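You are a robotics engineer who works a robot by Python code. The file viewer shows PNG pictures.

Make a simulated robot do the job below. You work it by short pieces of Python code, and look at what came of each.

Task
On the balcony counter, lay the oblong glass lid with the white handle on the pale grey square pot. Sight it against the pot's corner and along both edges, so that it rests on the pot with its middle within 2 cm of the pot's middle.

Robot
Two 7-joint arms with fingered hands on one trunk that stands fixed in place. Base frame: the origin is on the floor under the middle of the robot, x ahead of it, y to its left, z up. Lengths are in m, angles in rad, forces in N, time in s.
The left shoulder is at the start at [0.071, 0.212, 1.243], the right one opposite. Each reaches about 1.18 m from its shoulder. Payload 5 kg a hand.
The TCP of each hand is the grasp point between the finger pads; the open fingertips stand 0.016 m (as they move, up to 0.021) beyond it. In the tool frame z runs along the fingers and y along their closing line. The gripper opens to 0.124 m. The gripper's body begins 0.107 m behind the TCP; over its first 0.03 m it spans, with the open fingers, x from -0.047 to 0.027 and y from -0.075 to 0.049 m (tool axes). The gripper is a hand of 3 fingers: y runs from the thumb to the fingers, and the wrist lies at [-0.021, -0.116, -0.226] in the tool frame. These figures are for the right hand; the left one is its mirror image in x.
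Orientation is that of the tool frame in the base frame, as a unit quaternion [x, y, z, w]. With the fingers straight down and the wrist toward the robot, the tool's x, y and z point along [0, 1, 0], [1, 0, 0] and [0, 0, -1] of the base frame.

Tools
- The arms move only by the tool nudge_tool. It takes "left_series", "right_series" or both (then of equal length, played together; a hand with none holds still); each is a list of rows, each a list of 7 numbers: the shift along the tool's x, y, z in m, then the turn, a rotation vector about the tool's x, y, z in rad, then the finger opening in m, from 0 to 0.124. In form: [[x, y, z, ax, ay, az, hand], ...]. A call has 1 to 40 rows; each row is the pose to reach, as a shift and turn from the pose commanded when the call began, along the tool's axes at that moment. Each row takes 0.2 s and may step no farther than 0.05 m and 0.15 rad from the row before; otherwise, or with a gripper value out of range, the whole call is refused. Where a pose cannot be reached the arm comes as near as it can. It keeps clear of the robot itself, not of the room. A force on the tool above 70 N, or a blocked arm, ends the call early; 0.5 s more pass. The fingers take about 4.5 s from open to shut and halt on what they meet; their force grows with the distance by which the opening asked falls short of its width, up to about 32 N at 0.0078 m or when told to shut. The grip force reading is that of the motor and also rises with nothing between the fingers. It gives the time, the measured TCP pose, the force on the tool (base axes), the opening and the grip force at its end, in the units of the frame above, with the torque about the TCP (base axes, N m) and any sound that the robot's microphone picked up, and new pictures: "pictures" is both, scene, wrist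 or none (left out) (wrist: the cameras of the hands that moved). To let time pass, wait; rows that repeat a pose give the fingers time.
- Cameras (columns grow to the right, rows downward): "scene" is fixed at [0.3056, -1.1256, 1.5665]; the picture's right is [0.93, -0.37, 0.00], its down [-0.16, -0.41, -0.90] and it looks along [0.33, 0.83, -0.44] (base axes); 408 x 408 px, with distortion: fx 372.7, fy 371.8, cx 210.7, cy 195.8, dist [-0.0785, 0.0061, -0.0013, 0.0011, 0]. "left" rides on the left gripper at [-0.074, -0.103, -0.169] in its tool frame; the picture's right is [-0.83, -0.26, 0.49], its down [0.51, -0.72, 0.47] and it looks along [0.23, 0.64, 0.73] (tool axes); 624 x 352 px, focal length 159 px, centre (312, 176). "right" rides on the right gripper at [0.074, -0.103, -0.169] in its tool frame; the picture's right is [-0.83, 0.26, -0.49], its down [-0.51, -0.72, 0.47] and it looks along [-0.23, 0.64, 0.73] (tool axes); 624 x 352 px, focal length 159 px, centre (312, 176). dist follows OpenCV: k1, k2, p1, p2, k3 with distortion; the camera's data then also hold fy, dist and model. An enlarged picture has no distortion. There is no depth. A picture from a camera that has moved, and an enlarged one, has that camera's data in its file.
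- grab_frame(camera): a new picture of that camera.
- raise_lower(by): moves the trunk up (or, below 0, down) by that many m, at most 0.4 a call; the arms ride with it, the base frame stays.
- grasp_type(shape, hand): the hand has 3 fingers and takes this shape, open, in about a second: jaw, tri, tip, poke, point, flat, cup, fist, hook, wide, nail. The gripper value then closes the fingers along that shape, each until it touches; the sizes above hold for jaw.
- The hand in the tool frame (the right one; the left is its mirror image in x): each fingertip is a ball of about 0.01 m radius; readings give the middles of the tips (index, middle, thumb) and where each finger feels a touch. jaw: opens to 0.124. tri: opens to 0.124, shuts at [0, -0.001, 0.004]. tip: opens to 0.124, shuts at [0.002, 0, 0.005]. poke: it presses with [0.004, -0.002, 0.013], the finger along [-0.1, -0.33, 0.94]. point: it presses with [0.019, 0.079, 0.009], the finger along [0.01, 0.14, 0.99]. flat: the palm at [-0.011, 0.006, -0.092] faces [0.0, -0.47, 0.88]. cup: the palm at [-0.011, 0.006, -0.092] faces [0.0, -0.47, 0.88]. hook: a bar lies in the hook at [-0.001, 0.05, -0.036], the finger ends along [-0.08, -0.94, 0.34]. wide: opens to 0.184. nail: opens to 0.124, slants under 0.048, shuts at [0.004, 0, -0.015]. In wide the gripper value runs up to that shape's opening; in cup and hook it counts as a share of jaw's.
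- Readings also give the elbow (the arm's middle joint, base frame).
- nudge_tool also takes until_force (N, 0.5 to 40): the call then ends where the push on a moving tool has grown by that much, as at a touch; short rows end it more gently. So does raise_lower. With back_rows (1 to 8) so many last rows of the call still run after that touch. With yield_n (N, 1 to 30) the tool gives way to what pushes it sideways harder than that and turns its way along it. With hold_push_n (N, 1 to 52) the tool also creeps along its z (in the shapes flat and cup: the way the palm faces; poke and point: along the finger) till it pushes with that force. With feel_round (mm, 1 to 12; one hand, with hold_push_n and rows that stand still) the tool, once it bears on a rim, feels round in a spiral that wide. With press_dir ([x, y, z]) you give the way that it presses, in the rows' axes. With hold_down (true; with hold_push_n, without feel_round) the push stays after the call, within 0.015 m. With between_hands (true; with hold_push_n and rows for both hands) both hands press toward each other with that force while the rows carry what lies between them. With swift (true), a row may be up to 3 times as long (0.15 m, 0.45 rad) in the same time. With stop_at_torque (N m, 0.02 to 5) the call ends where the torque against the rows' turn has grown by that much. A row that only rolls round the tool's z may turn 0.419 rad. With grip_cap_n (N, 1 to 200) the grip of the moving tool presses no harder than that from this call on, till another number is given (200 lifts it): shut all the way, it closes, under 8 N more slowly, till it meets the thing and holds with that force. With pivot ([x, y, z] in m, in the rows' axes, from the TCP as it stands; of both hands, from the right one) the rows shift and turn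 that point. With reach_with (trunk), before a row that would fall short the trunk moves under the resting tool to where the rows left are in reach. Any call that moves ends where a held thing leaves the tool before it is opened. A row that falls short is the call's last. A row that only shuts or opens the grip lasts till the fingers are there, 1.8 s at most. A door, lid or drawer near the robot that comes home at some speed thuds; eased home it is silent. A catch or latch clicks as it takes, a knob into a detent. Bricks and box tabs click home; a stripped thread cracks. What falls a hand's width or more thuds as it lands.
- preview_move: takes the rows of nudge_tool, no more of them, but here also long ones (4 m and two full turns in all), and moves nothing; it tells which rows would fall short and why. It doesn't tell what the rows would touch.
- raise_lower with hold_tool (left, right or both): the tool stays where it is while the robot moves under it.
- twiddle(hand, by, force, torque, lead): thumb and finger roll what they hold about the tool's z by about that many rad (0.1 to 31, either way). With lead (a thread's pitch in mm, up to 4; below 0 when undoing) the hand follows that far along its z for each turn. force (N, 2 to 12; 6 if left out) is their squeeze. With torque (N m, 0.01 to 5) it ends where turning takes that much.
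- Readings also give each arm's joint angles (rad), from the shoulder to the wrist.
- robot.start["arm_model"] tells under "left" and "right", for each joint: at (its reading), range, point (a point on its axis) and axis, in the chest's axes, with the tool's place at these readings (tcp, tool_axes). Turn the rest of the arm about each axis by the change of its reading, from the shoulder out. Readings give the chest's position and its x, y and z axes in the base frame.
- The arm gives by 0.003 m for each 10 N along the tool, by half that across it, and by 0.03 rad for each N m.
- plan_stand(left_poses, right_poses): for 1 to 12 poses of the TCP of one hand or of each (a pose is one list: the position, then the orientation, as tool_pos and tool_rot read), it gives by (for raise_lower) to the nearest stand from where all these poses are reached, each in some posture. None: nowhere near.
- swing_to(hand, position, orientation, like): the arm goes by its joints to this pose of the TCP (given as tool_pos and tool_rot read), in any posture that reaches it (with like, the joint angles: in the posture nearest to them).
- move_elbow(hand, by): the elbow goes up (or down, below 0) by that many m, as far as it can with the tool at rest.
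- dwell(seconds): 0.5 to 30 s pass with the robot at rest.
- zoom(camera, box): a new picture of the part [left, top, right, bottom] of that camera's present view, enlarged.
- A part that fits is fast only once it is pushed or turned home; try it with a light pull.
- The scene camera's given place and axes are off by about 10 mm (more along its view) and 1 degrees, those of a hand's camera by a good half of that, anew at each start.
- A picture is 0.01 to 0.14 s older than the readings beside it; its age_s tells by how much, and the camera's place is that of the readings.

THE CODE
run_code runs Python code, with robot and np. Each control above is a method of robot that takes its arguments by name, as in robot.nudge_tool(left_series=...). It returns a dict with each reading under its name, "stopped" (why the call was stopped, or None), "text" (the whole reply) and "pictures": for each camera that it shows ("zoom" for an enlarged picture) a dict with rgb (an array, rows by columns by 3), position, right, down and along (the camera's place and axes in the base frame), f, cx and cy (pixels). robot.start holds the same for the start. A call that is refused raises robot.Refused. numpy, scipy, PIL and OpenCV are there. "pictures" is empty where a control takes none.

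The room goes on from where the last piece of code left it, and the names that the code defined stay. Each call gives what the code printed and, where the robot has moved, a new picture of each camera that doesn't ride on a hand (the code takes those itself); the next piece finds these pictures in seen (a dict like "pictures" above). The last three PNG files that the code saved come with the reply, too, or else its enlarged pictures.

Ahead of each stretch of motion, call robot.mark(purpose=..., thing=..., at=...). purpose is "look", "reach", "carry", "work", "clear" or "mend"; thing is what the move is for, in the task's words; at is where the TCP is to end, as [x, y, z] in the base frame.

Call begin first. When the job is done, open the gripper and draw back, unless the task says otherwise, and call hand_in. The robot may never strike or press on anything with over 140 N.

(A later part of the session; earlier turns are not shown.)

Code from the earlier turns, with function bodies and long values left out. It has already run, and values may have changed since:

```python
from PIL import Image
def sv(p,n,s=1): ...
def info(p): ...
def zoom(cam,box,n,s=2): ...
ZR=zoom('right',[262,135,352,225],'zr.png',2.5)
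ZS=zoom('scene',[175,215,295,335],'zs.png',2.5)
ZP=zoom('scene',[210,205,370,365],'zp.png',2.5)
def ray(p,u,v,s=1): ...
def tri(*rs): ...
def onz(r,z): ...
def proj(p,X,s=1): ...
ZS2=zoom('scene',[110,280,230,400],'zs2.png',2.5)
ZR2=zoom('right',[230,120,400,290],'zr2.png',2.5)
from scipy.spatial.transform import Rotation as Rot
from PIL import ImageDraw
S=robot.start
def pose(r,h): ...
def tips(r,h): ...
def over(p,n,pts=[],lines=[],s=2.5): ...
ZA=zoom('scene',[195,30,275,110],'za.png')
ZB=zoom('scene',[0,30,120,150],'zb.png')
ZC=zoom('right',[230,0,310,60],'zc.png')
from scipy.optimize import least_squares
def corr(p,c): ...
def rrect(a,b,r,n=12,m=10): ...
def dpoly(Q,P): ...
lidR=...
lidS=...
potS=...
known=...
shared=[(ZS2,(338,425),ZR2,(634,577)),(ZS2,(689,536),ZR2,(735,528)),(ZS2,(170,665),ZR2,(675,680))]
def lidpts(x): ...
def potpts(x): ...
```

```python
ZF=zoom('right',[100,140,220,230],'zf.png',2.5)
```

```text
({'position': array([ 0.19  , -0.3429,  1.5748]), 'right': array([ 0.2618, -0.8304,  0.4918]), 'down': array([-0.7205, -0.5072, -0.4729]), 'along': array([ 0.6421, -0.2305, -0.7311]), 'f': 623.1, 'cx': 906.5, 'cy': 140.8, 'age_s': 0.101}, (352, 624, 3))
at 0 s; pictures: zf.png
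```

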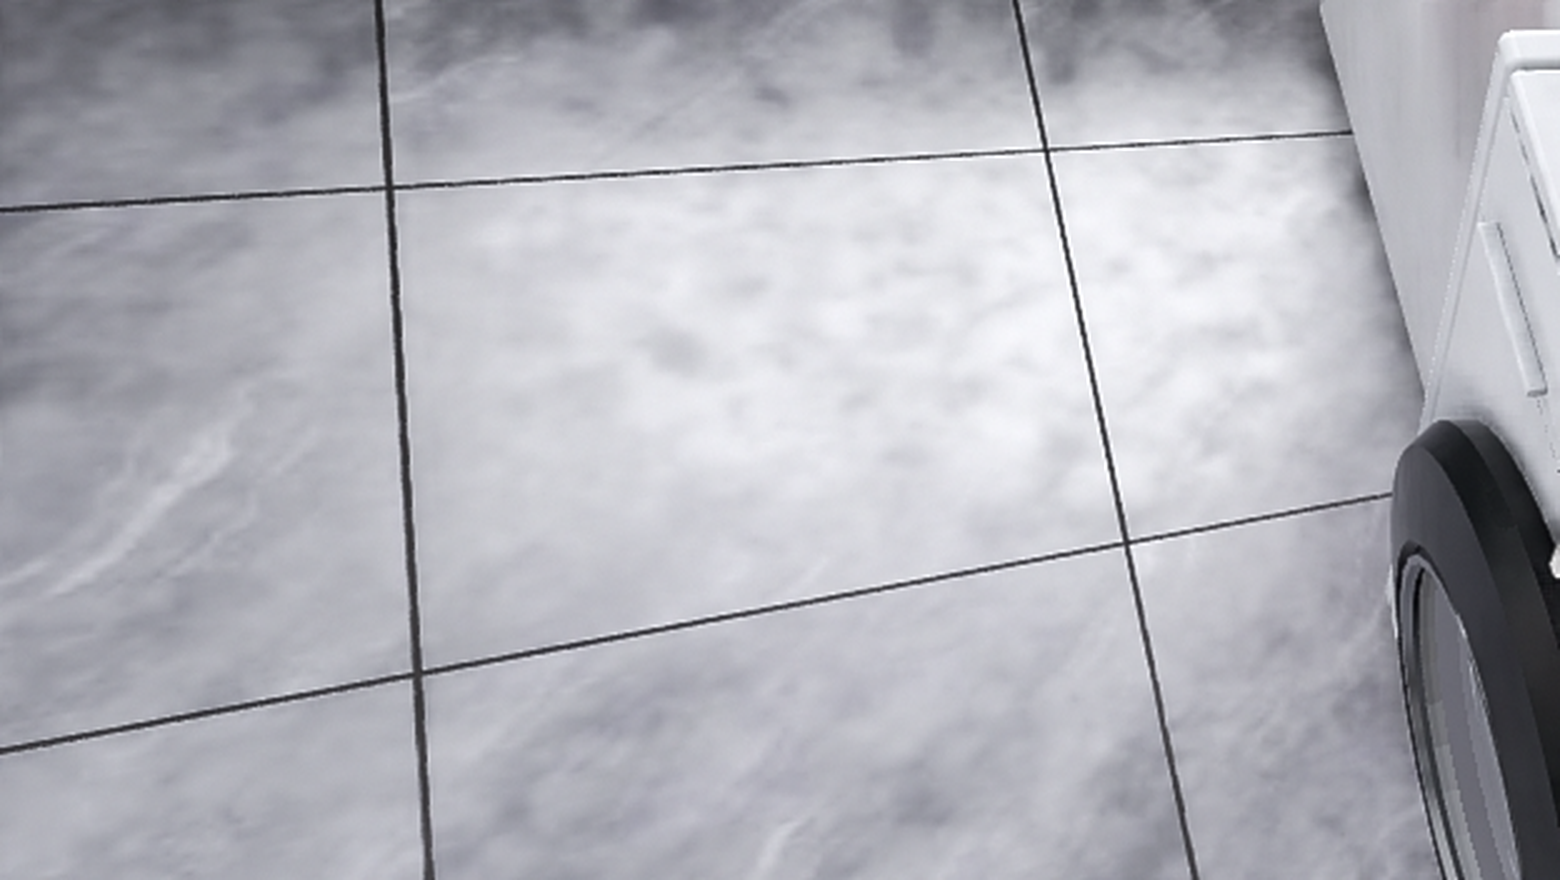

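```python
floor=[(ZS2,(349,75),ZF,(389,187)),(ZS2,(22,462),ZF,(417,674))]
potR=[(905,155),(990,152),(945,432),(1005,565)]
e1=np.array([1,1,0])/2**.5;eb=np.array([1,-1,0])/2**.5;ez=np.array([0,0,1.])
up=eb*np.cos(.95)+ez*np.sin(.95)
Rl=np.c_[up,e1,np.cross(up,e1)]
x0=np.r_[np.zeros(12),[.61,-.49,1.04],Rot.from_matrix(Rl).as_rotvec(),.12,.14,.04,[.69,-.61,1.1,-np.pi/4,.12,.14,.04],np.concatenate([tri(ray(a,*b,2.5),ray(c,*d,2.5))[0] for a,b,c,d in shared]),.66,.7,.36,.4]
def res(x,v=False):
    cs,cr=x[:6],x[6:12];C={'s':cs,'r':cr};r={}
    r['prior']=np.r_[cs/[.008,.008,.015,.015,.015,.015],cr/[.004,.004,.006,.009,.009,.009]]
    r['known']=np.concatenate([((proj(corr(p,C[c]),X,2.5)-uv)/sg).ravel() for p,c,X,uv,sg in known])
    X=x[28:37].reshape(3,3);F=np.c_[x[37:41].reshape(2,2),[0,0]]
    r['sh']=np.concatenate([np.r_[(proj(corr(a,cs),Y,2.5)[0]-b)/4,(proj(corr(c,cr),Y,2.5)[0]-d)/2.5] for Y,(a,b,c,d) in zip(np.r_[X,F],shared+floor)])
    L=lidpts(x[12:21]);P=potpts(x[21:28])
    r['lr']=dpoly(lidR,proj(corr(ZR,cr),L,2.5))/3;r['ls']=dpoly(lidS,proj(corr(ZS,cs),L,2.5))/5
    r['ps']=dpoly(potS,proj(corr(ZP,cs),P,2.5))/3;r['pr']=dpoly(potR,proj(corr(ZR,cr),P,2.5))/5
    if v:
        for k in r: print(k,r[k].round(1))
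    return np.concatenate(list(r.values()))
sol=least_squares(res,x0,loss='soft_l1',x_scale=.01);x=sol.x;res(x,1)
np.set_printoptions(precision=4,suppress=True)
cs,cr,lid,pot=x[:6],x[6:12],x[12:21],x[21:28]
print(cs,cr,lid,pot,x[28:],sep='\n');print(Rot.from_rotvec(lid[3:6]).as_matrix())
print(np.sqrt(np.diag(np.linalg.inv(sol.jac.T@sol.jac)))[12:28])
for p,c,n in[(ZR,cr,'zr.png'),(ZS,cs,'zs.png'),(ZP,cs,'zp.png')]: over(corr(p,c),n,[],[lidpts(lid),potpts(pot)])
```

```text
prior [ 0.2  0.6 -0.  -0.3  1.2 -0.6 -0.9  0.5 -1.  -0.4 -0.7 -0.3]
known [ 0.5  1.2 -0.2  0.5 -0.1 -0.2 -0.1  0.4 -0.5 -0.1  0.6  0.3  0.1 -0.6
 -0.7 -0.7 -0.   0.1  0.1  0.8  0.2 -1.7]
sh [-0.1  0.1  0.1 -0.3  0.2 -0.1 -0.1  0.4 -0.2  0.1  0.1 -0.3  0.1 -0.5
  0.   0.2 -0.1 -0.2  0.1  0. ]
lr [-0.4  0.2 -0.3  0.5 -0.1  0.1  0.1  0.2 -0.3 -0.1  0.3 -0.2  0.3 -0.4
 -0.1  0.2 -0.5  0.8  0.1]
ls [ 0.2 -1.2 -0.4  0.2  0.8  0.4 -0.5 -0.3  0.3 -0.3 -0.1  0.3 -0.5 -0.2]
ps [ 4.3  0.1 -0.2 -0.8 -1.4 -0.2  0.7  0.5 -0.2 -0.2 -0.3  0.2  0.1 -0.6
  0.4  0.3  0.2 -0.5]
pr [ 1.1  0.3 -0.9 -0.2]
[ 0.0013  0.0048 -0.0003 -0.005   0.0187 -0.0096]
[-0.0034  0.0018 -0.0058 -0.0032 -0.0064 -0.0023]
[ 0.6206 -0.4841  1.0182 -0.4046 -0.9799 -0.71    0.1149  0.1355  0.0438]
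[ 0.7143 -0.6229  1.0864 -0.7801  0.1175  0.137   0.0367]
[ 0.4169 -0.5221  0.9192  0.4943 -0.5931  0.919   0.3587 -0.5836  0.9202
  0.6691  0.6852  0.3754  0.3913]
[[ 0.3619  0.7052 -0.6097]
 [-0.3597  0.709   0.6065]
 [ 0.86   -0.0002  0.5103]]
[0.0018 0.0023 0.0023 0.0065 0.0069 0.0066 0.0008 0.0008 0.0026 0.0027
 0.0026 0.0029 0.0067 0.0008 0.001  0.0023]
at 0 s; pictures: zr.png, zs.png, zp.png
```

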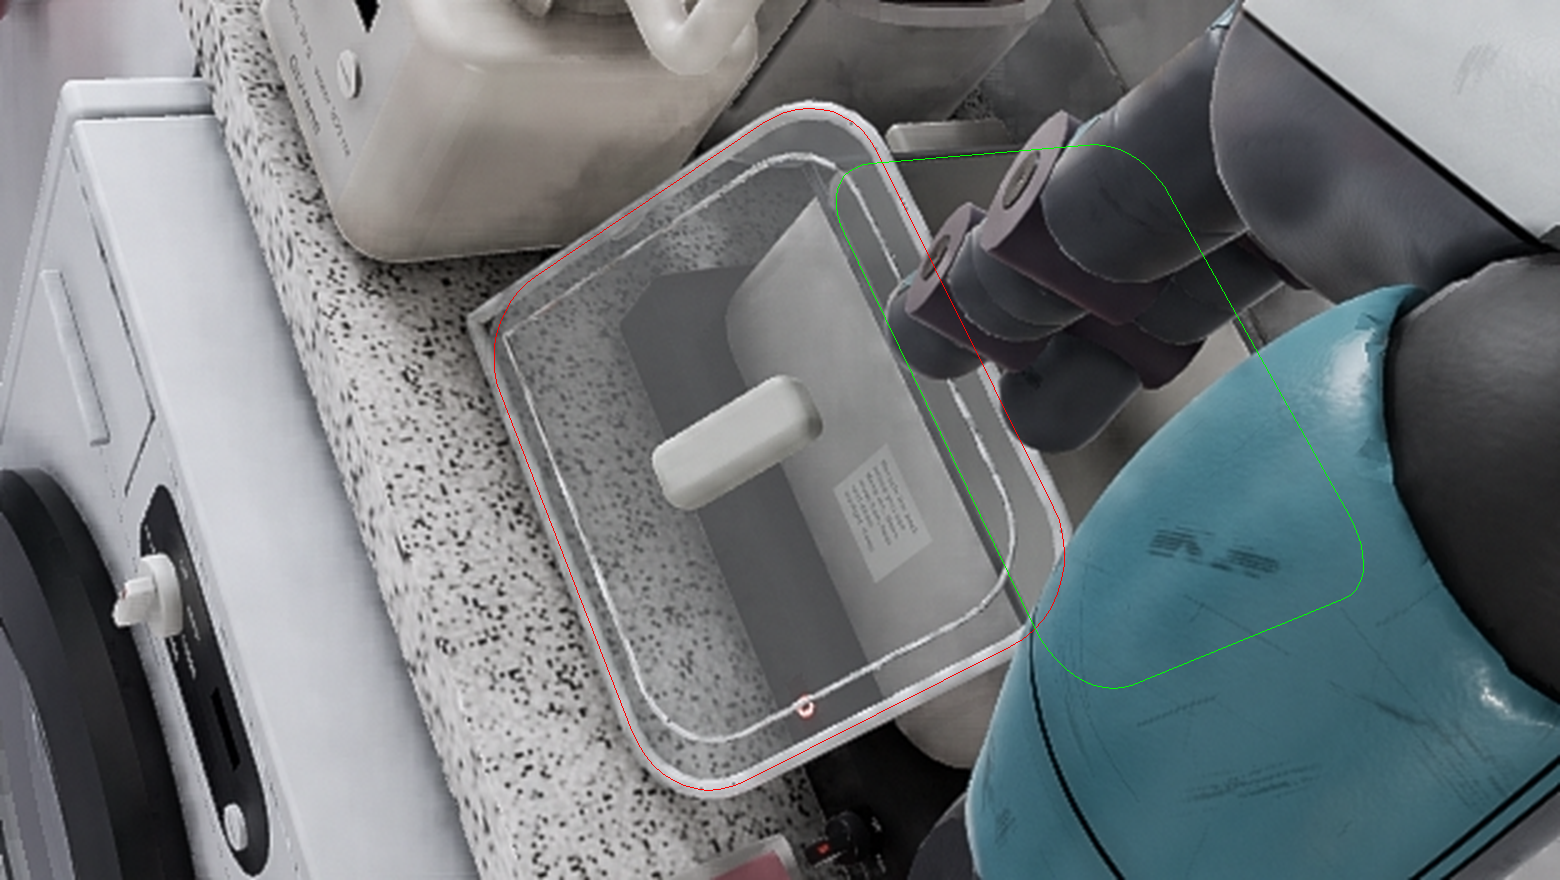

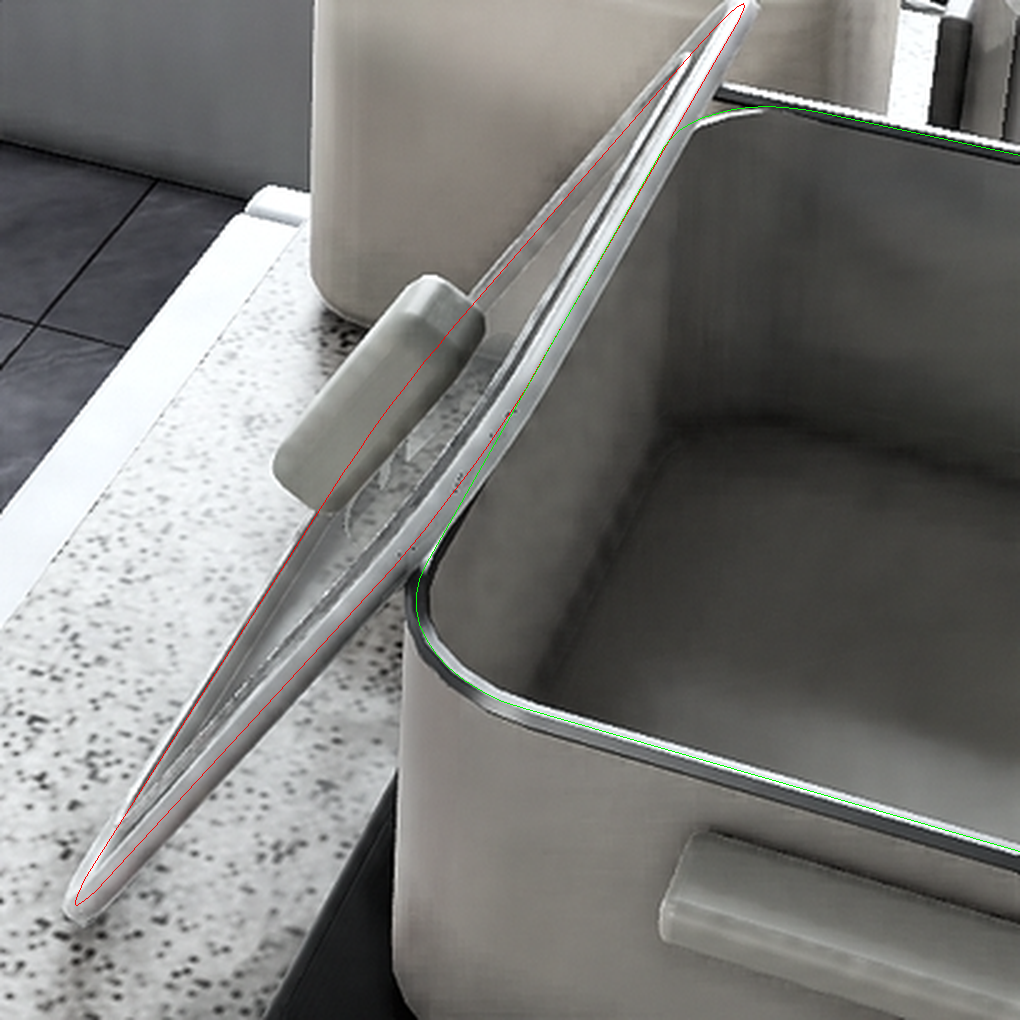

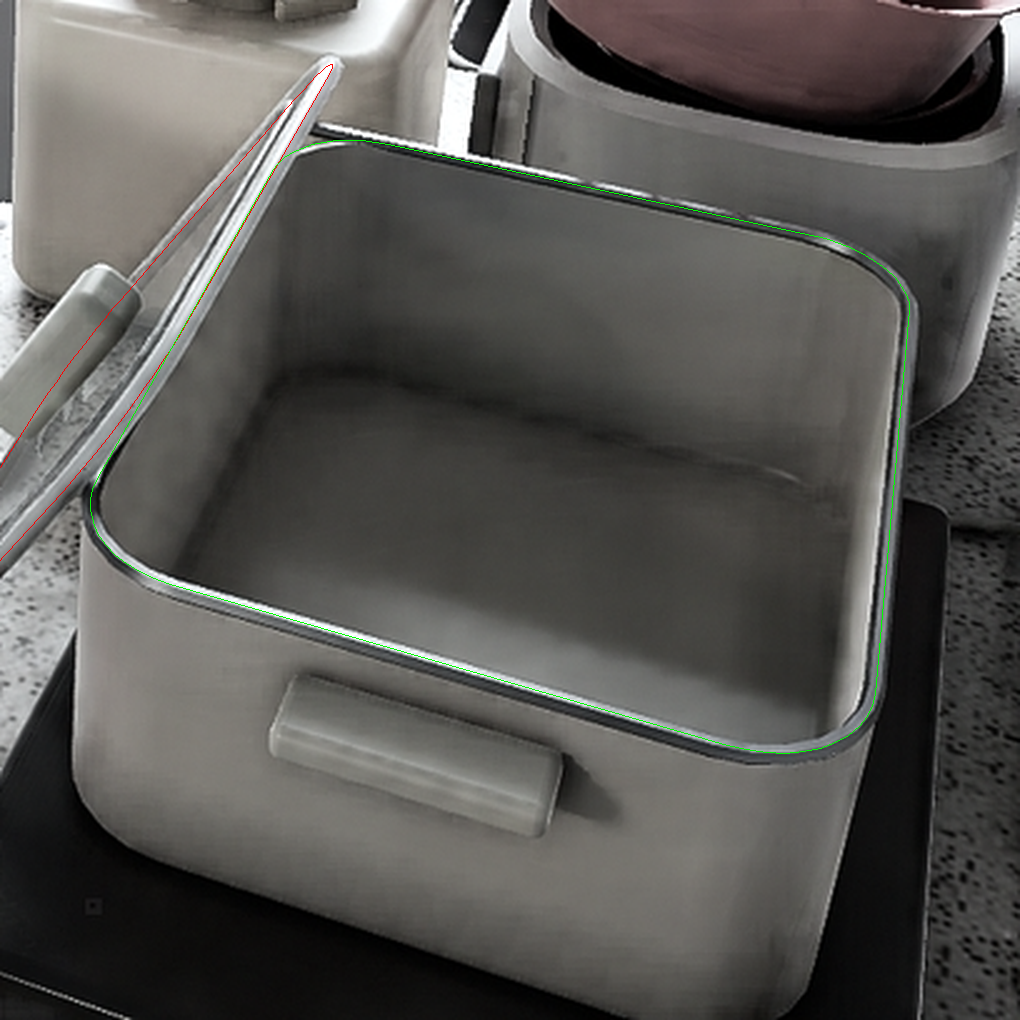

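```python
RL=Rot.from_rotvec(lid[3:6]).as_matrix();PL=lid[:3]
ZH=zoom('scene',[190,235,250,295],'zh.png',2.5);ZHR=zoom('right',[280,158,325,203],'zhr.png',2.5)
h=tri(ray(corr(ZR,cr),737,442,2.5),ray(corr(ZS,cs),379,393,2.5));print(h,RL.T@(h[0]-PL))
def hb(z,a=.04,b=.015): return PL+(rrect(a,b,.006)+[0,0,z])@RL.T
over(corr(ZH,cs),'zh.png',[PL],[hb(.018),hb(.038)]);over(corr(ZHR,cr),'zhr.png',[PL],[hb(.018),hb(.038)])
```

```text
({'position': array([ 0.3056, -1.1256,  1.5665]), 'right': array([ 0.928 , -0.3726,  0.    ]), 'down': array([-0.1646, -0.4098, -0.8972]), 'along': array([ 0.3343,  0.8326, -0.4416]), 'f': 2500.6, 'cx': 141.2, 'cy': -264.1, 'age_s': 0.121}, (408, 408, 3))
({'position': array([ 0.19  , -0.3429,  1.5748]), 'right': array([ 0.2618, -0.8304,  0.4918]), 'down': array([-0.7205, -0.5072, -0.4729]), 'along': array([ 0.6421, -0.2305, -0.7311]), 'f': 1246.2, 'cx': 386.3, 'cy': 140.8, 'age_s': 0.101}, (352, 624, 3))
(array([ 0.6106, -0.4742,  1.0275]), [0.0001, 0.0001]) [ 0.0008 -0.0001  0.0168]
at 0 s; pictures: zh.png, zhr.png
```

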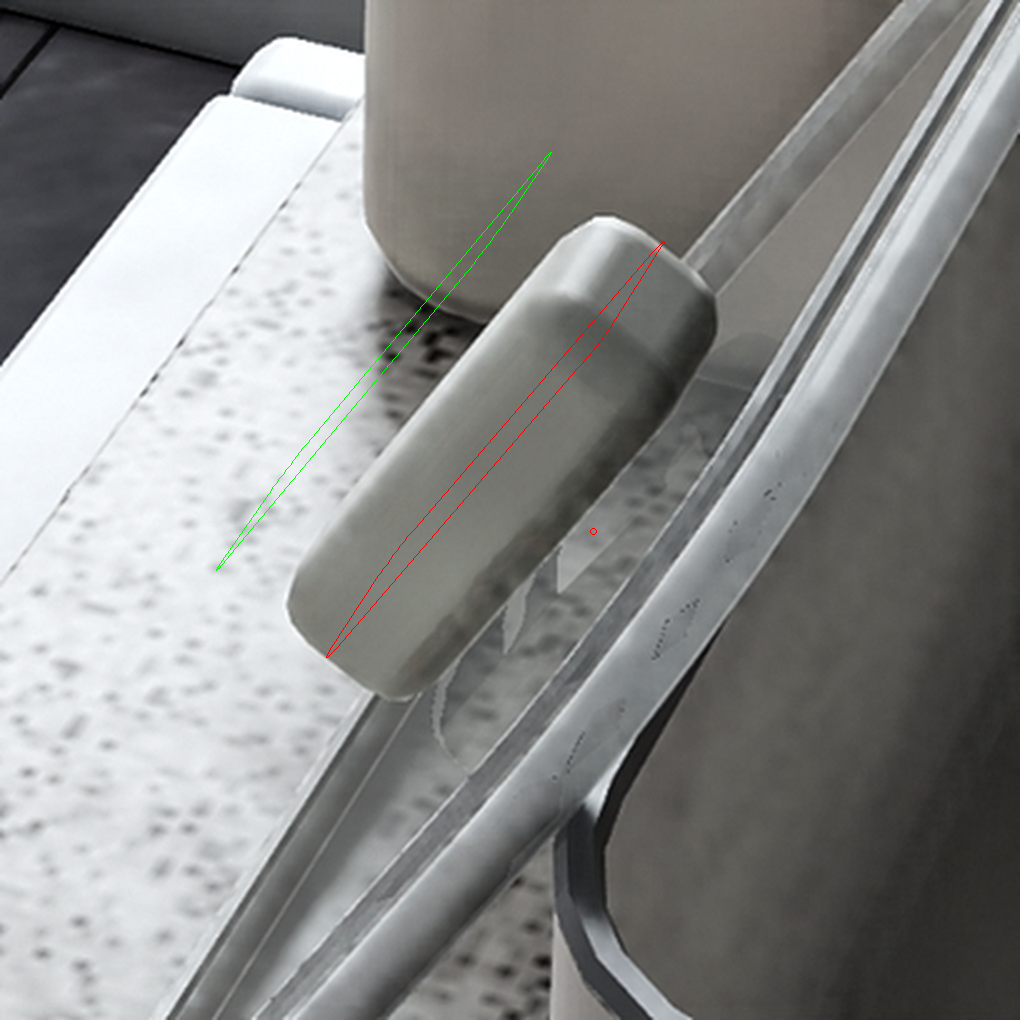

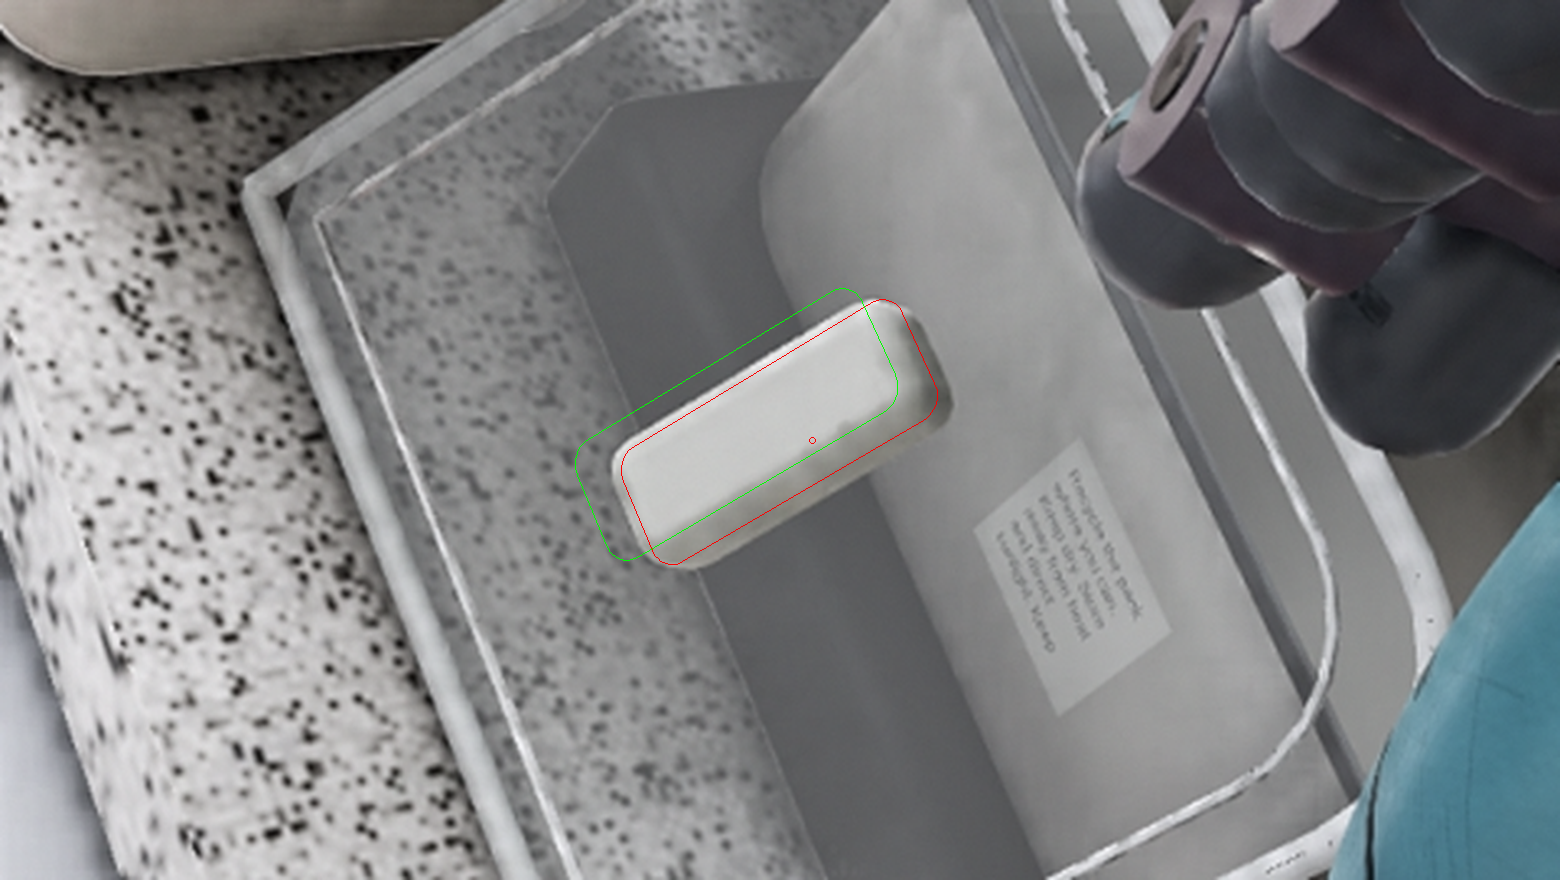

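```python
ZD=zoom('scene',[200,110,330,240],'zd.png',2.5);ZDR=zoom('right',[250,70,350,170],'zdr.png',2.5)
n=RL[:,2];up=RL[:,0];el=RL[:,1]
RG=np.c_[-up,el,-n];PG=PL+n*.022-up*.002
RP=Rot.from_euler('z',pot[3]).as_matrix()
RE=RP@RL.T@RG;PE=pot[:3]+[0,0,.006]+RP@RL.T@(PG-PL)
def q(R): return Rot.from_matrix(R).as_quat().tolist()
def rows(p0,R0,poses): return [[*map(float,R0.T@(p-p0)),*map(float,Rot.from_matrix(R0.T@R).as_rotvec()),float(w)] for p,R,w in poses]
p0,R0_=pose(S,'right')
print(PG,PE,Rot.from_matrix(R0_.T@RG).magnitude())
print(robot.preview_move(right_series=rows(p0,R0_,[(PG+n*.08,RG,.07),(PG,RG,.07),(PG+n*.03+[0,0,.1],RG,.07),(PE+[0,0,.04],RE,.07),(PE,RE,.07)]))['text'])
```

```text
({'position': array([ 0.3056, -1.1256,  1.5665]), 'right': array([ 0.928 , -0.3726,  0.    ]), 'down': array([-0.1646, -0.4098, -0.8972]), 'along': array([ 0.3343,  0.8326, -0.4416]), 'f': 1154.8, 'cx': 33.8, 'cy': 269.2, 'age_s': 0.121}, (408, 408, 3))
({'position': array([ 0.19  , -0.3429,  1.5748]), 'right': array([ 0.2618, -0.8304,  0.4918]), 'down': array([-0.7205, -0.5072, -0.4729]), 'along': array([ 0.6421, -0.2305, -0.7311]), 'f': 560.8, 'cx': 354.2, 'cy': 373.1, 'age_s': 0.101}, (352, 624, 3))
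[ 0.6065 -0.47    1.0278] [ 0.7129 -0.6215  1.1144] 1.279716420760391
right hand would fall short: row 1, 2, 3 (row 1: joint 4 at its end (1 is at the shoulder); short by 0.273 m and 0.82 rad; another posture of the arm reaches the last pose; with reach_with the robot looks for a place from which the rows are in reach)
right fingertips at the last pose, as now bent (base frame): [[0.757, -0.564, 1.111], [0.775, -0.581, 1.11], [0.662, -0.672, 1.113]]
at 0 s; pictures: scene, zd.png, zdr.png
```

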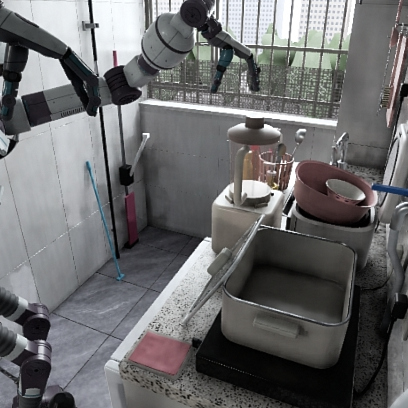

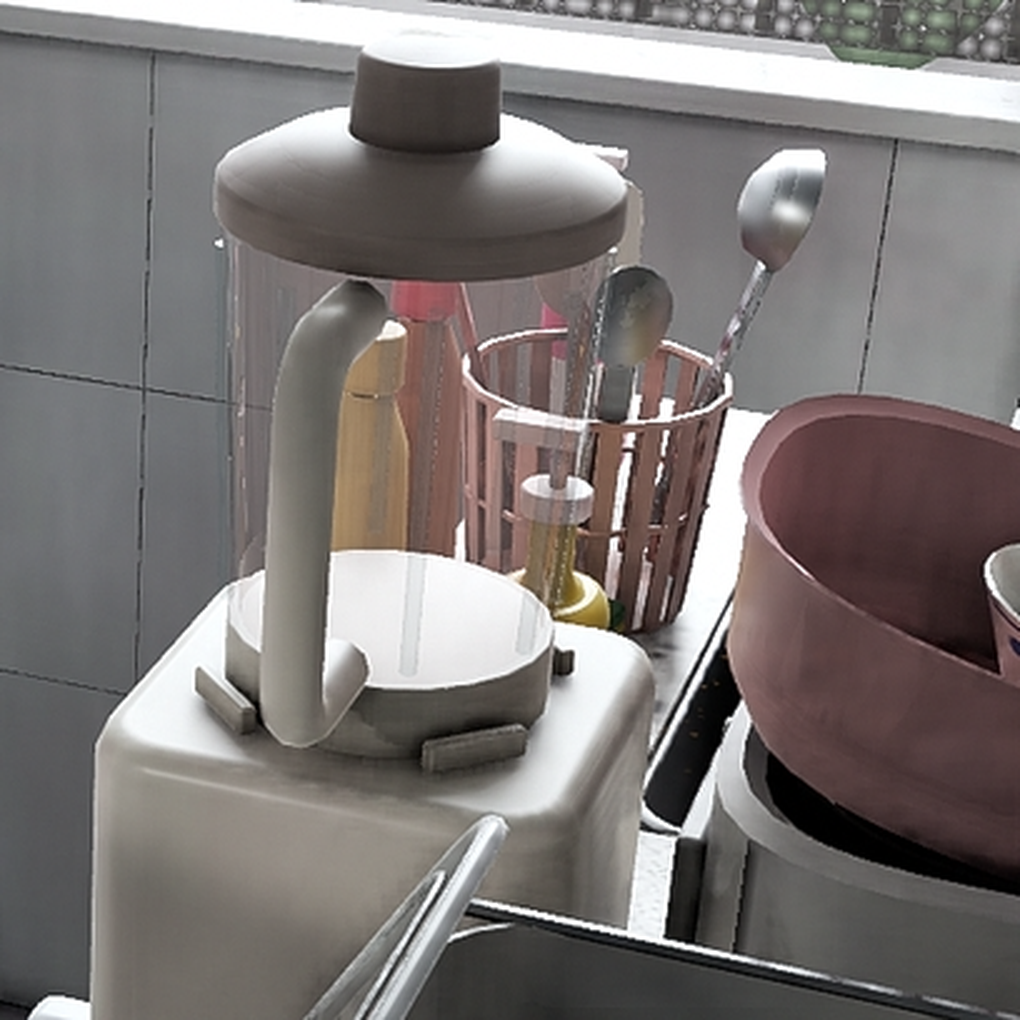

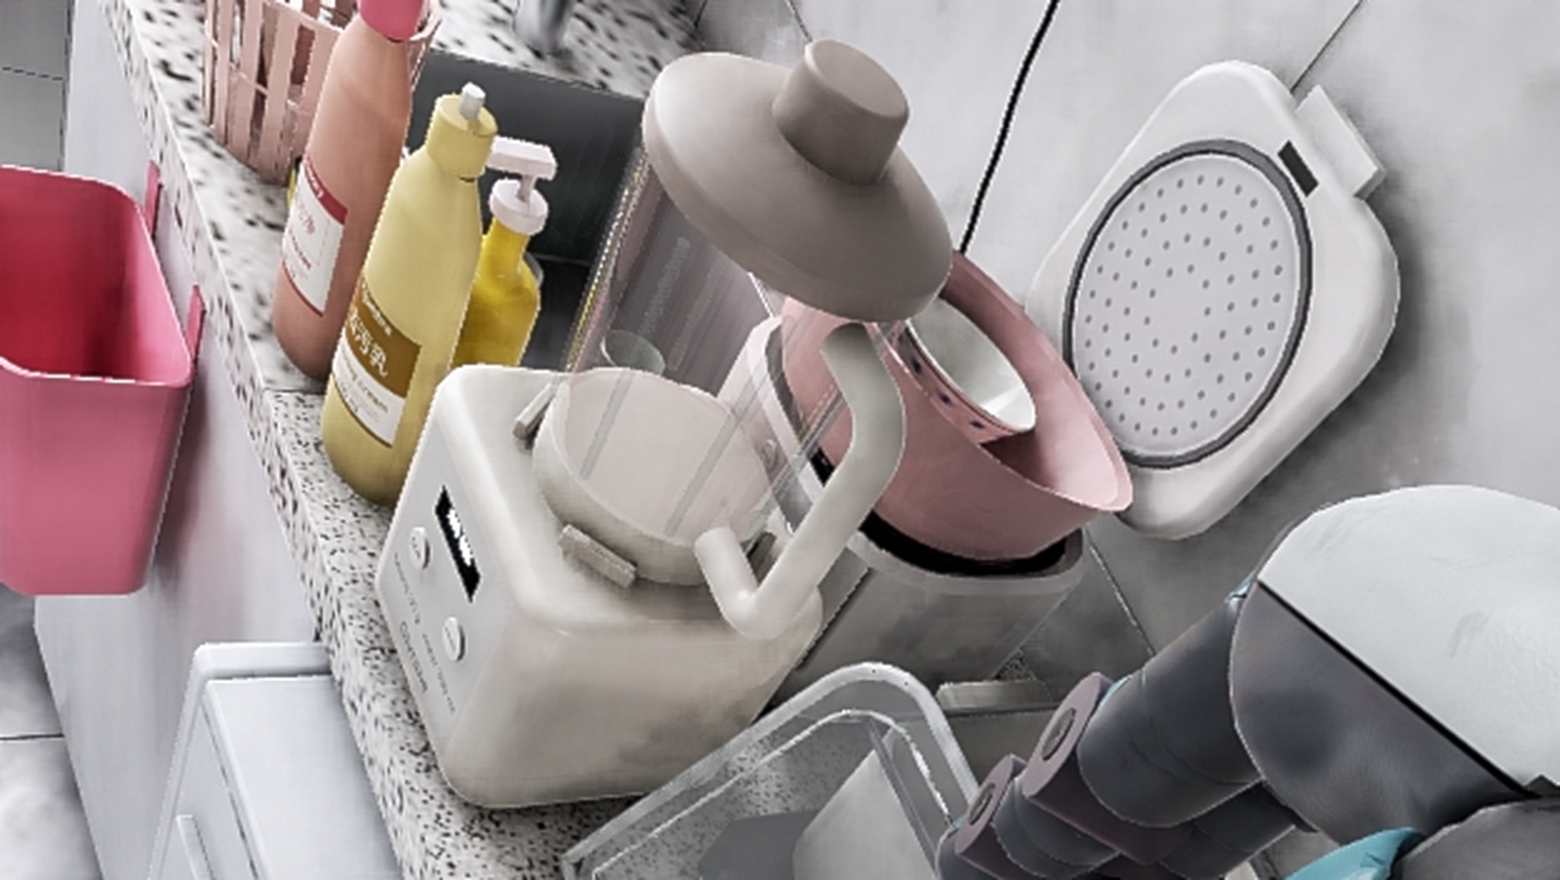

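```python
def cc(X): X=np.asarray(X);return np.stack([X@e1,X@eb,X[...,2]],-1)
for nm,a,b in[('handle bottom',(297,715),(757,612)),('handle top',(310,370),(880,420)),('knob',(430,50),(858,80)),('bowl',None,None)][:3]:
    t=tri(ray(corr(ZD,cs),*a,2.5),ray(corr(ZDR,cr),*b,2.5));print(nm,t,cc(t[0]))
print('lid',cc(PL),'pot',cc(pot[:3]))
AM=S['arm_model']
def fk(h,qq,r=S):
    m=AM[h];R=np.eye(3);t=np.zeros(3);pts=[]
    for i in range(7):
        p=np.array(m['point'][i]);a=np.array(m['axis'][i]);a=a/np.linalg.norm(a);pts.append(R@p+t)
        Ri=Rot.from_rotvec(a*(qq[i]-m['at'][i])).as_matrix();t=t+R@(p-Ri@p);R=R@Ri
    C=np.array(r['chest axes']).T;c=np.array(r['chest position'])
    return c+C@(R@np.array(m['tcp'])+t),C@R@np.array(m['tool_axes']).T,c+np.array(pts)@C.T
print(fk('right',S['right_joint angles']))
def ik(h,p,R,q0,r=S,w=.003):
    rg=np.array(AM[h]['range'])
    def f(qq):
        a,B,_=fk(h,qq,r);return np.r_[a-p,.3*Rot.from_matrix(B@R.T).as_rotvec(),w*(qq-q0)]
    s=least_squares(f,np.clip(q0,rg[:,0]+1e-3,rg[:,1]-1e-3),bounds=(rg[:,0],rg[:,1]));return s.x,np.linalg.norm(s.fun[:6])
rng=np.random.default_rng(0);rg=np.array(AM['right']['range'])
q0=np.array(S['right_joint angles'])
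for nm,p,R in[('pre',PG+n*.06,RG),('g',PG,RG),('e',PE,RE)]:
    print(nm)
    for k in range(8):
        s,e=ik('right',p,R,q0 if k==0 else rng.uniform(rg[:,0],rg[:,1]),w=.001);print(s.round(2),round(e,4),fk('right',s)[2][3])
```

```text
handle bottom (array([ 0.7106, -0.3626,  1.1196]), [0.0014, 0.0014]) [0.2461 0.7589 1.1196]
handle top (array([ 0.7094, -0.3614,  1.2436]), [0.0025, 0.0025]) [0.2461 0.7572 1.2436]
knob (array([ 0.7876, -0.2837,  1.3181]), [0.0004, 0.0004]) [0.3563 0.7575 1.3181]
lid [0.0966 0.7812 1.0182] pot [0.0647 0.9455 1.0864]
(array([ 0.2939, -0.4151,  1.4049]), array([[-0.0006,  1.    ,  0.0023],
       [ 1.    ,  0.0006,  0.0019],
       [ 0.0019,  0.0023, -1.    ]]), array([[ 0.0721, -0.1275,  1.2436],
       [ 0.0721, -0.2112,  1.2436],
       [ 0.0612, -0.3543,  1.2471],
       [ 0.0468, -0.6881,  1.2894],
       [ 0.0919, -0.6266,  1.4136],
       [ 0.1776, -0.4369,  1.6301],
       [ 0.2108, -0.4368,  1.5863]]))
pre
[ 1.47  1.72 -1.2   2.51 -2.83  0.86 -2.93] 0.0134 [ 0.0478 -0.6893  1.2747]
[ 2.11  0.69 -2.56  0.03  0.17  1.72  1.14] 0.4686 [ 0.4539 -0.5017  1.2405]
[ 2.39 -0.4   2.57  2.51 -2.86  1.72 -0.52] 0.1307 [ 0.5028 -0.0421  1.3705]
[ 2.03 -0.4   1.72  2.46 -0.38 -2.01 -3.  ] 0.0606 [ 0.5263 -0.0568  1.2346]
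[ 0.06  1.17  0.44  2.51 -2.63  1.06  2.81] 0.0135 [ 0.0332 -0.6572  1.071 ]
[ 0.91 -0.15  0.7   2.51 -2.83  1.83  1.39] 0.0135 [ 0.2995 -0.1615  0.824 ]
[-0.77  1.42  1.1   2.51  0.39 -0.91  0.04] 0.0134 [ 0.0378 -0.6888  1.2143]
[ 1.48  1.72 -1.21  2.51 -2.83  0.86 -2.93] 0.0134 [ 0.0476 -0.6894  1.2737]
g
[ 2.02  1.69 -1.78  2.41 -2.86  0.81 -3.  ] 0.0026 [ 0.05   -0.6904  1.2365]
[ 2.02  1.69 -1.78  2.41 -2.86  0.81 -3.  ] 0.0026 [ 0.05   -0.6904  1.2364]
[-1.15  2.43 -1.6   0.03 -0.62 -1.67 -2.15] 0.4293 [ 0.4106 -0.5509  1.2279]
[ 0.65  0.16  0.55  2.42  0.48 -1.54 -1.43] 0.0 [ 0.1875 -0.3062  0.7876]
[ 0.81  1.77 -0.68  2.42  0.12 -0.77  0.44] 0.0 [ 0.075  -0.6848  1.3205]
[ 2.91  1.83 -2.57  2.42 -2.74  0.87  3.  ] 0.0035 [ 0.03   -0.679   1.1458]
[ 0.07  1.14  0.39  2.42 -2.67  0.97  2.77] 0.0 [ 0.0299 -0.6514  1.0576]
[2.97 2.07 2.57 2.51 1.88 1.31 3.  ] 0.3653 [-0.0524 -0.6209  1.0271]
e
[ 2.97  1.38 -2.48  1.84 -1.73  0.88 -3.  ] 0.1882 [ 0.1616 -0.677   1.3156]
[2.19 0.09 1.55 1.31 1.99 1.97 1.07] 0.0 [ 0.5402 -0.2896  1.3138]
[ 2.25  0.45  2.57  0.03  0.61  1.6  -3.  ] 0.4763 [ 0.4921 -0.4352  1.304 ]
[ 1.32  0.89  0.08  1.31  1.26 -1.9  -0.8 ] 0.0 [ 0.3203 -0.5843  1.0722]
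[-0.38  1.85  0.82  1.31  2.27 -1.16 -0.94] 0.0 [ 0.2071 -0.6634  1.3302]
[ 2.92  1.23 -2.57  1.31 -0.75  1.1   2.14] 0.0 [ 0.2086 -0.656   1.3608]
[2.15 0.09 1.5  1.31 2.04 2.01 1.09] 0.0 [ 0.5421 -0.2903  1.2991]
[ 2.97  1.38 -2.48  1.84 -1.73  0.88 -3.  ] 0.1882 [ 0.1616 -0.677   1.3156]
at 0 s; pictures: none, as the robot has not moved
```

```python
def frm(c): return e1*c[0]+eb*c[1]+ez*c[2]
print(cc(PG))
qg,e=ik('right',PG,RG,np.array([1.0,1.7,-.8,2.42,.12,-.77,.44]),w=.001);print(qg,e)
for PI in [frm([.08,.70,1.12]),frm([.06,.70,1.17]),frm([.0965,.72,1.10])]:
  for q1 in (1.6,1.0):
    qi,e=ik('right',PI,RG,np.array([q1,1.7,.3-q1,2.42,.12,-.77,.44]),w=.001);print('PI',cc(PI),RL.T@(PI-PL),qi,e)
    for t in np.linspace(0,1,9):
        p,R,J=fk('right',q0+(qi-q0)*t);d=(PI-p0)/np.linalg.norm(PI-p0)
        print('  ',cc(p),R[:,2].round(2),cc(J[3]),cc(J[5]),round(np.linalg.norm(np.cross(p-p0,d)),3))
PI=frm([.08,.70,1.12])
print(robot.preview_move(right_series=rows(p0,R0_,[(PI,RG,.07),(PG,RG,.07),(PG+[0,0,.1],RG,.07),(PE+[0,0,.04],RE,.07),(PE,RE,.07)]))['text'])
print(robot.plan_stand(right_poses=[[*map(float,p),*q(R)] for p,R in[(PG+n*.06,RG),(PG,RG),(PE,RE)]])['text'])
```

```text
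[0.0965 0.7612 1.0278]
[ 0.9657  1.7367 -0.8128  2.4165  0.1483 -0.7772  0.371 ] 7.174864840405756e-07
PI [0.08 0.7  1.12] [ 0.0461 -0.0164  0.1218] [ 2.0977  1.7624 -1.5644  2.5133  0.6801 -0.908  -0.0981] 0.02720434424797133
   [-0.0857  0.5014  1.4049] [ 0.  0. -1.] [-0.4534  0.5197  1.2894] [-0.1834  0.4345  1.6301] 0.002
   [0.0086 0.4439 1.3987] [-0.1   0.44 -0.89] [-0.4549  0.5183  1.2874] [-0.1454  0.466   1.6001] 0.111
   [0.077  0.3906 1.4289] [-0.24  0.82 -0.52] [-0.4567  0.5167  1.2841] [-0.1129  0.4942  1.5627] 0.2
   [0.1256 0.3819 1.4845] [-0.23  0.97  0.04] [-0.4589  0.5148  1.2795] [-0.0864  0.5183  1.5193] 0.256
   [0.1613 0.4376 1.529 ] [0.02 0.83 0.56] [-0.4614  0.5125  1.2738] [-0.0656  0.5371  1.4713] 0.285
   [0.1835 0.5433 1.5197] [0.46 0.44 0.77] [-0.4643  0.5097  1.2669] [-0.0506  0.5499  1.4202] 0.293
   [0.1833 0.6561 1.4348] [ 0.83 -0.03  0.55] [-0.4675  0.5064  1.2589] [-0.0408  0.5563  1.3673] 0.26
   [0.151  0.7263 1.2875] [ 0.91 -0.41  0.01] [-0.4709  0.5025  1.2501] [-0.0358  0.5558  1.3143] 0.166
   [0.0842 0.7231 1.1213] [ 0.61 -0.58 -0.54] [-0.4746  0.498   1.2405] [-0.035   0.5483  1.2626] 0.02
PI [0.08 0.7  1.12] [ 0.0461 -0.0164  0.1218] [ 1.6712  1.7796 -1.1839  2.5133  0.6403 -0.8517 -0.0043] 0.0272217461222515
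   [-0.0857  0.5014  1.4049] [ 0.  0. -1.] [-0.4534  0.5197  1.2894] [-0.1834  0.4345  1.6301] 0.002
   [0.0089 0.4455 1.397 ] [-0.1   0.44 -0.89] [-0.4548  0.5181  1.29  ] [-0.1428  0.4662  1.6002] 0.11
   [0.0792 0.3935 1.4232] [-0.24  0.81 -0.53] [-0.4564  0.5163  1.2898] [-0.1081  0.4944  1.5627] 0.2
   [0.1315 0.3839 1.4733] [-0.22  0.98  0.01] [-0.4584  0.5142  1.2891] [-0.0797  0.5182  1.5191] 0.258
   [0.1719 0.4358 1.5127] [0.05 0.85 0.52] [-0.4607  0.5116  1.2879] [-0.0579  0.5367  1.4707] 0.289
   [0.1976 0.5364 1.5016] [0.49 0.49 0.72] [-0.4635  0.5086  1.2863] [-0.0429  0.5493  1.4193] 0.295
   [0.1975 0.6461 1.4196] [0.86 0.02 0.51] [-0.4667  0.505   1.2844] [-0.0343  0.5555  1.3664] 0.26
   [0.1603 0.7184 1.2793] [ 0.93 -0.38 -0.01] [-0.4704  0.5007  1.2823] [-0.0319  0.5552  1.3136] 0.164
   [0.0842 0.7231 1.1213] [ 0.61 -0.58 -0.54] [-0.4745  0.4958  1.2802] [-0.035   0.5483  1.2626] 0.02
PI [0.06 0.7  1.17] [ 0.089  -0.0364  0.1473] [ 2.1378  1.8088 -1.4323  2.5133  0.8957 -0.9507 -0.2318] 0.02426013081812823
   [-0.0857  0.5014  1.4049] [ 0.  0. -1.] [-0.4534  0.5197  1.2894] [-0.1834  0.4345  1.6301] 0.002
   [0.0043 0.4349 1.4042] [-0.1   0.44 -0.89] [-0.4571  0.5157  1.2883] [-0.1514  0.4595  1.6039] 0.113
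   [0.0663 0.3737 1.4439] [-0.25  0.82 -0.52] [-0.4611  0.5115  1.2856] [-0.1244  0.4828  1.5721] 0.201
   [0.1071 0.3611 1.5125] [-0.27  0.96  0.05] [-0.4653  0.507   1.2815] [-0.1024  0.5036  1.5356] 0.253
   [0.1352 0.4186 1.5704] [-0.03  0.8   0.6 ] [-0.4698  0.5023  1.276 ] [-0.0853  0.521   1.4952] 0.283
   [0.152  0.5309 1.5716] [0.4  0.4  0.82] [-0.4744  0.4972  1.2691] [-0.0726  0.5344  1.452 ] 0.294
   [0.1504 0.6511 1.4912] [ 0.79 -0.08  0.6 ] [-0.4791  0.4918  1.2609] [-0.064  0.543  1.407] 0.264
   [0.1215 0.7251 1.343 ] [ 0.89 -0.45  0.05] [-0.4837  0.486   1.2514] [-0.0588  0.5465  1.3611] 0.168
   [0.0624 0.7196 1.1741] [ 0.6  -0.58 -0.54] [-0.4883  0.4798  1.2408] [-0.0565  0.5446  1.3155] 0.018
PI [0.06 0.7  1.17] [ 0.089  -0.0364  0.1473] [ 1.5709  1.8702 -0.9548  2.5133  0.8428 -0.82   -0.0898] 0.024283506418152984
   [-0.0857  0.5014  1.4049] [ 0.  0. -1.] [-0.4534  0.5197  1.2894] [-0.1834  0.4345  1.6301] 0.002
   [0.0031 0.438  1.4004] [-0.11  0.43 -0.9 ] [-0.4582  0.5138  1.2925] [-0.1478  0.4601  1.604 ] 0.111
   [0.0678 0.3795 1.4322] [-0.25  0.81 -0.54] [-0.463   0.5078  1.2955] [-0.1176  0.4836  1.5719] 0.198
   [0.1155 0.3655 1.4905] [-0.24  0.97  0.01] [-0.4677  0.5016  1.2983] [-0.0931  0.5044  1.5348] 0.254
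   [0.1526 0.4164 1.5399] [0.02 0.85 0.53] [-0.4725  0.495   1.3011] [-0.0745  0.5215  1.4939] 0.286
   [0.1763 0.5196 1.5389] [0.46 0.48 0.74] [-0.4774  0.4882  1.3039] [-0.0618  0.5345  1.4502] 0.295
   [0.1749 0.6345 1.4649] [0.85 0.01 0.53] [-0.4823  0.4809  1.3068] [-0.0548  0.5429  1.4052] 0.261
   [0.1374 0.7121 1.3296] [ 0.92 -0.39  0.01] [-0.4873  0.4733  1.3099] [-0.0532  0.5463  1.3599] 0.164
   [0.0624 0.7196 1.1741] [ 0.6  -0.58 -0.54] [-0.4923  0.4651  1.3131] [-0.0565  0.5446  1.3155] 0.018
PI [0.0965 0.72   1.1   ] [0.0391 0.0001 0.0943] [ 1.7764  1.7213 -1.3535  2.5133  0.4951 -0.9007  0.0619] 0.007305667820322952
   [-0.0857  0.5014  1.4049] [ 0.  0. -1.] [-0.4534  0.5197  1.2894] [-0.1834  0.4345  1.6301] 0.002
   [0.0133 0.4502 1.396 ] [-0.09  0.44 -0.89] [-0.4526  0.5207  1.2882] [-0.1402  0.4695  1.5981] 0.111
   [0.0875 0.4023 1.4198] [-0.22  0.82 -0.53] [-0.4522  0.5215  1.2861] [-0.1028  0.5     1.5576] 0.201
   [0.1425 0.3953 1.4657] [-0.2   0.98  0.02] [-0.4522  0.5219  1.2832] [-0.0718  0.525   1.5104] 0.261
   [0.1841 0.4475 1.4999] [0.07 0.85 0.52] [-0.4527  0.5218  1.2796] [-0.0478  0.5435  1.4581] 0.292
   [0.2102 0.5459 1.484 ] [0.5  0.48 0.72] [-0.4537  0.5211  1.2754] [-0.0307  0.5551  1.4025] 0.296
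   [0.2104 0.652  1.3989] [0.86 0.01 0.5 ] [-0.4553  0.5197  1.2708] [-0.0205  0.5593  1.3457] 0.256
   [0.1738 0.7216 1.2577] [ 0.92 -0.39 -0.  ] [-0.4575  0.5176  1.2658] [-0.0168  0.556   1.2893] 0.156
   [0.098  0.7264 1.0998] [ 0.61 -0.6  -0.52] [-0.4603  0.5148  1.2607] [-0.0191  0.5455  1.2352] 0.005
PI [0.0965 0.72   1.1   ] [0.0391 0.0001 0.0943] [ 1.1745  1.7803 -0.8134  2.5133  0.4266 -0.8435  0.2118] 0.00733737161158614
   [-0.0857  0.5014  1.4049] [ 0.  0. -1.] [-0.4534  0.5197  1.2894] [-0.1834  0.4345  1.6301] 0.002
   [0.0135 0.453  1.3943] [-0.09  0.44 -0.89] [-0.4537  0.519   1.2924] [-0.1374  0.4692  1.5986] 0.109
   [0.0902 0.408  1.4129] [-0.21  0.82 -0.54] [-0.4538  0.5184  1.2954] [-0.0976  0.4995  1.5582] 0.2
   [0.1496 0.4012 1.451 ] [-0.16  0.99 -0.01] [-0.4538  0.5178  1.2984] [-0.065   0.5242  1.5106] 0.261
   [0.1959 0.4495 1.4775] [0.12 0.88 0.46] [-0.4539  0.5173  1.3014] [-0.0401  0.5425  1.4578] 0.294
   [0.2246 0.5414 1.458 ] [0.55 0.53 0.64] [-0.4539  0.5166  1.3047] [-0.0232  0.554   1.4018] 0.296
   [0.2237 0.6424 1.3761] [0.9  0.06 0.43] [-0.4538  0.516   1.3081] [-0.0143  0.5582  1.3447] 0.253
   [0.182  0.7126 1.2447] [ 0.93 -0.35 -0.05] [-0.4538  0.5153  1.3118] [-0.0131  0.5553  1.2885] 0.152
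   [0.098  0.7264 1.0998] [ 0.61 -0.6  -0.52] [-0.4536  0.5146  1.3159] [-0.0191  0.5455  1.2352] 0.005
right hand would fall short: row 1, 2, 3 (row 1: joint 4 at its end (1 is at the shoulder); short by 0.223 m and 0.75 rad; another posture of the arm reaches the last pose; with reach_with the robot looks for a place from which the rows are in reach)
right fingertips at the last pose, as now bent (base frame): [[0.757, -0.564, 1.111], [0.775, -0.581, 1.11], [0.662, -0.672, 1.113]]
by: 0.1
at 0 s; pictures: scene
```

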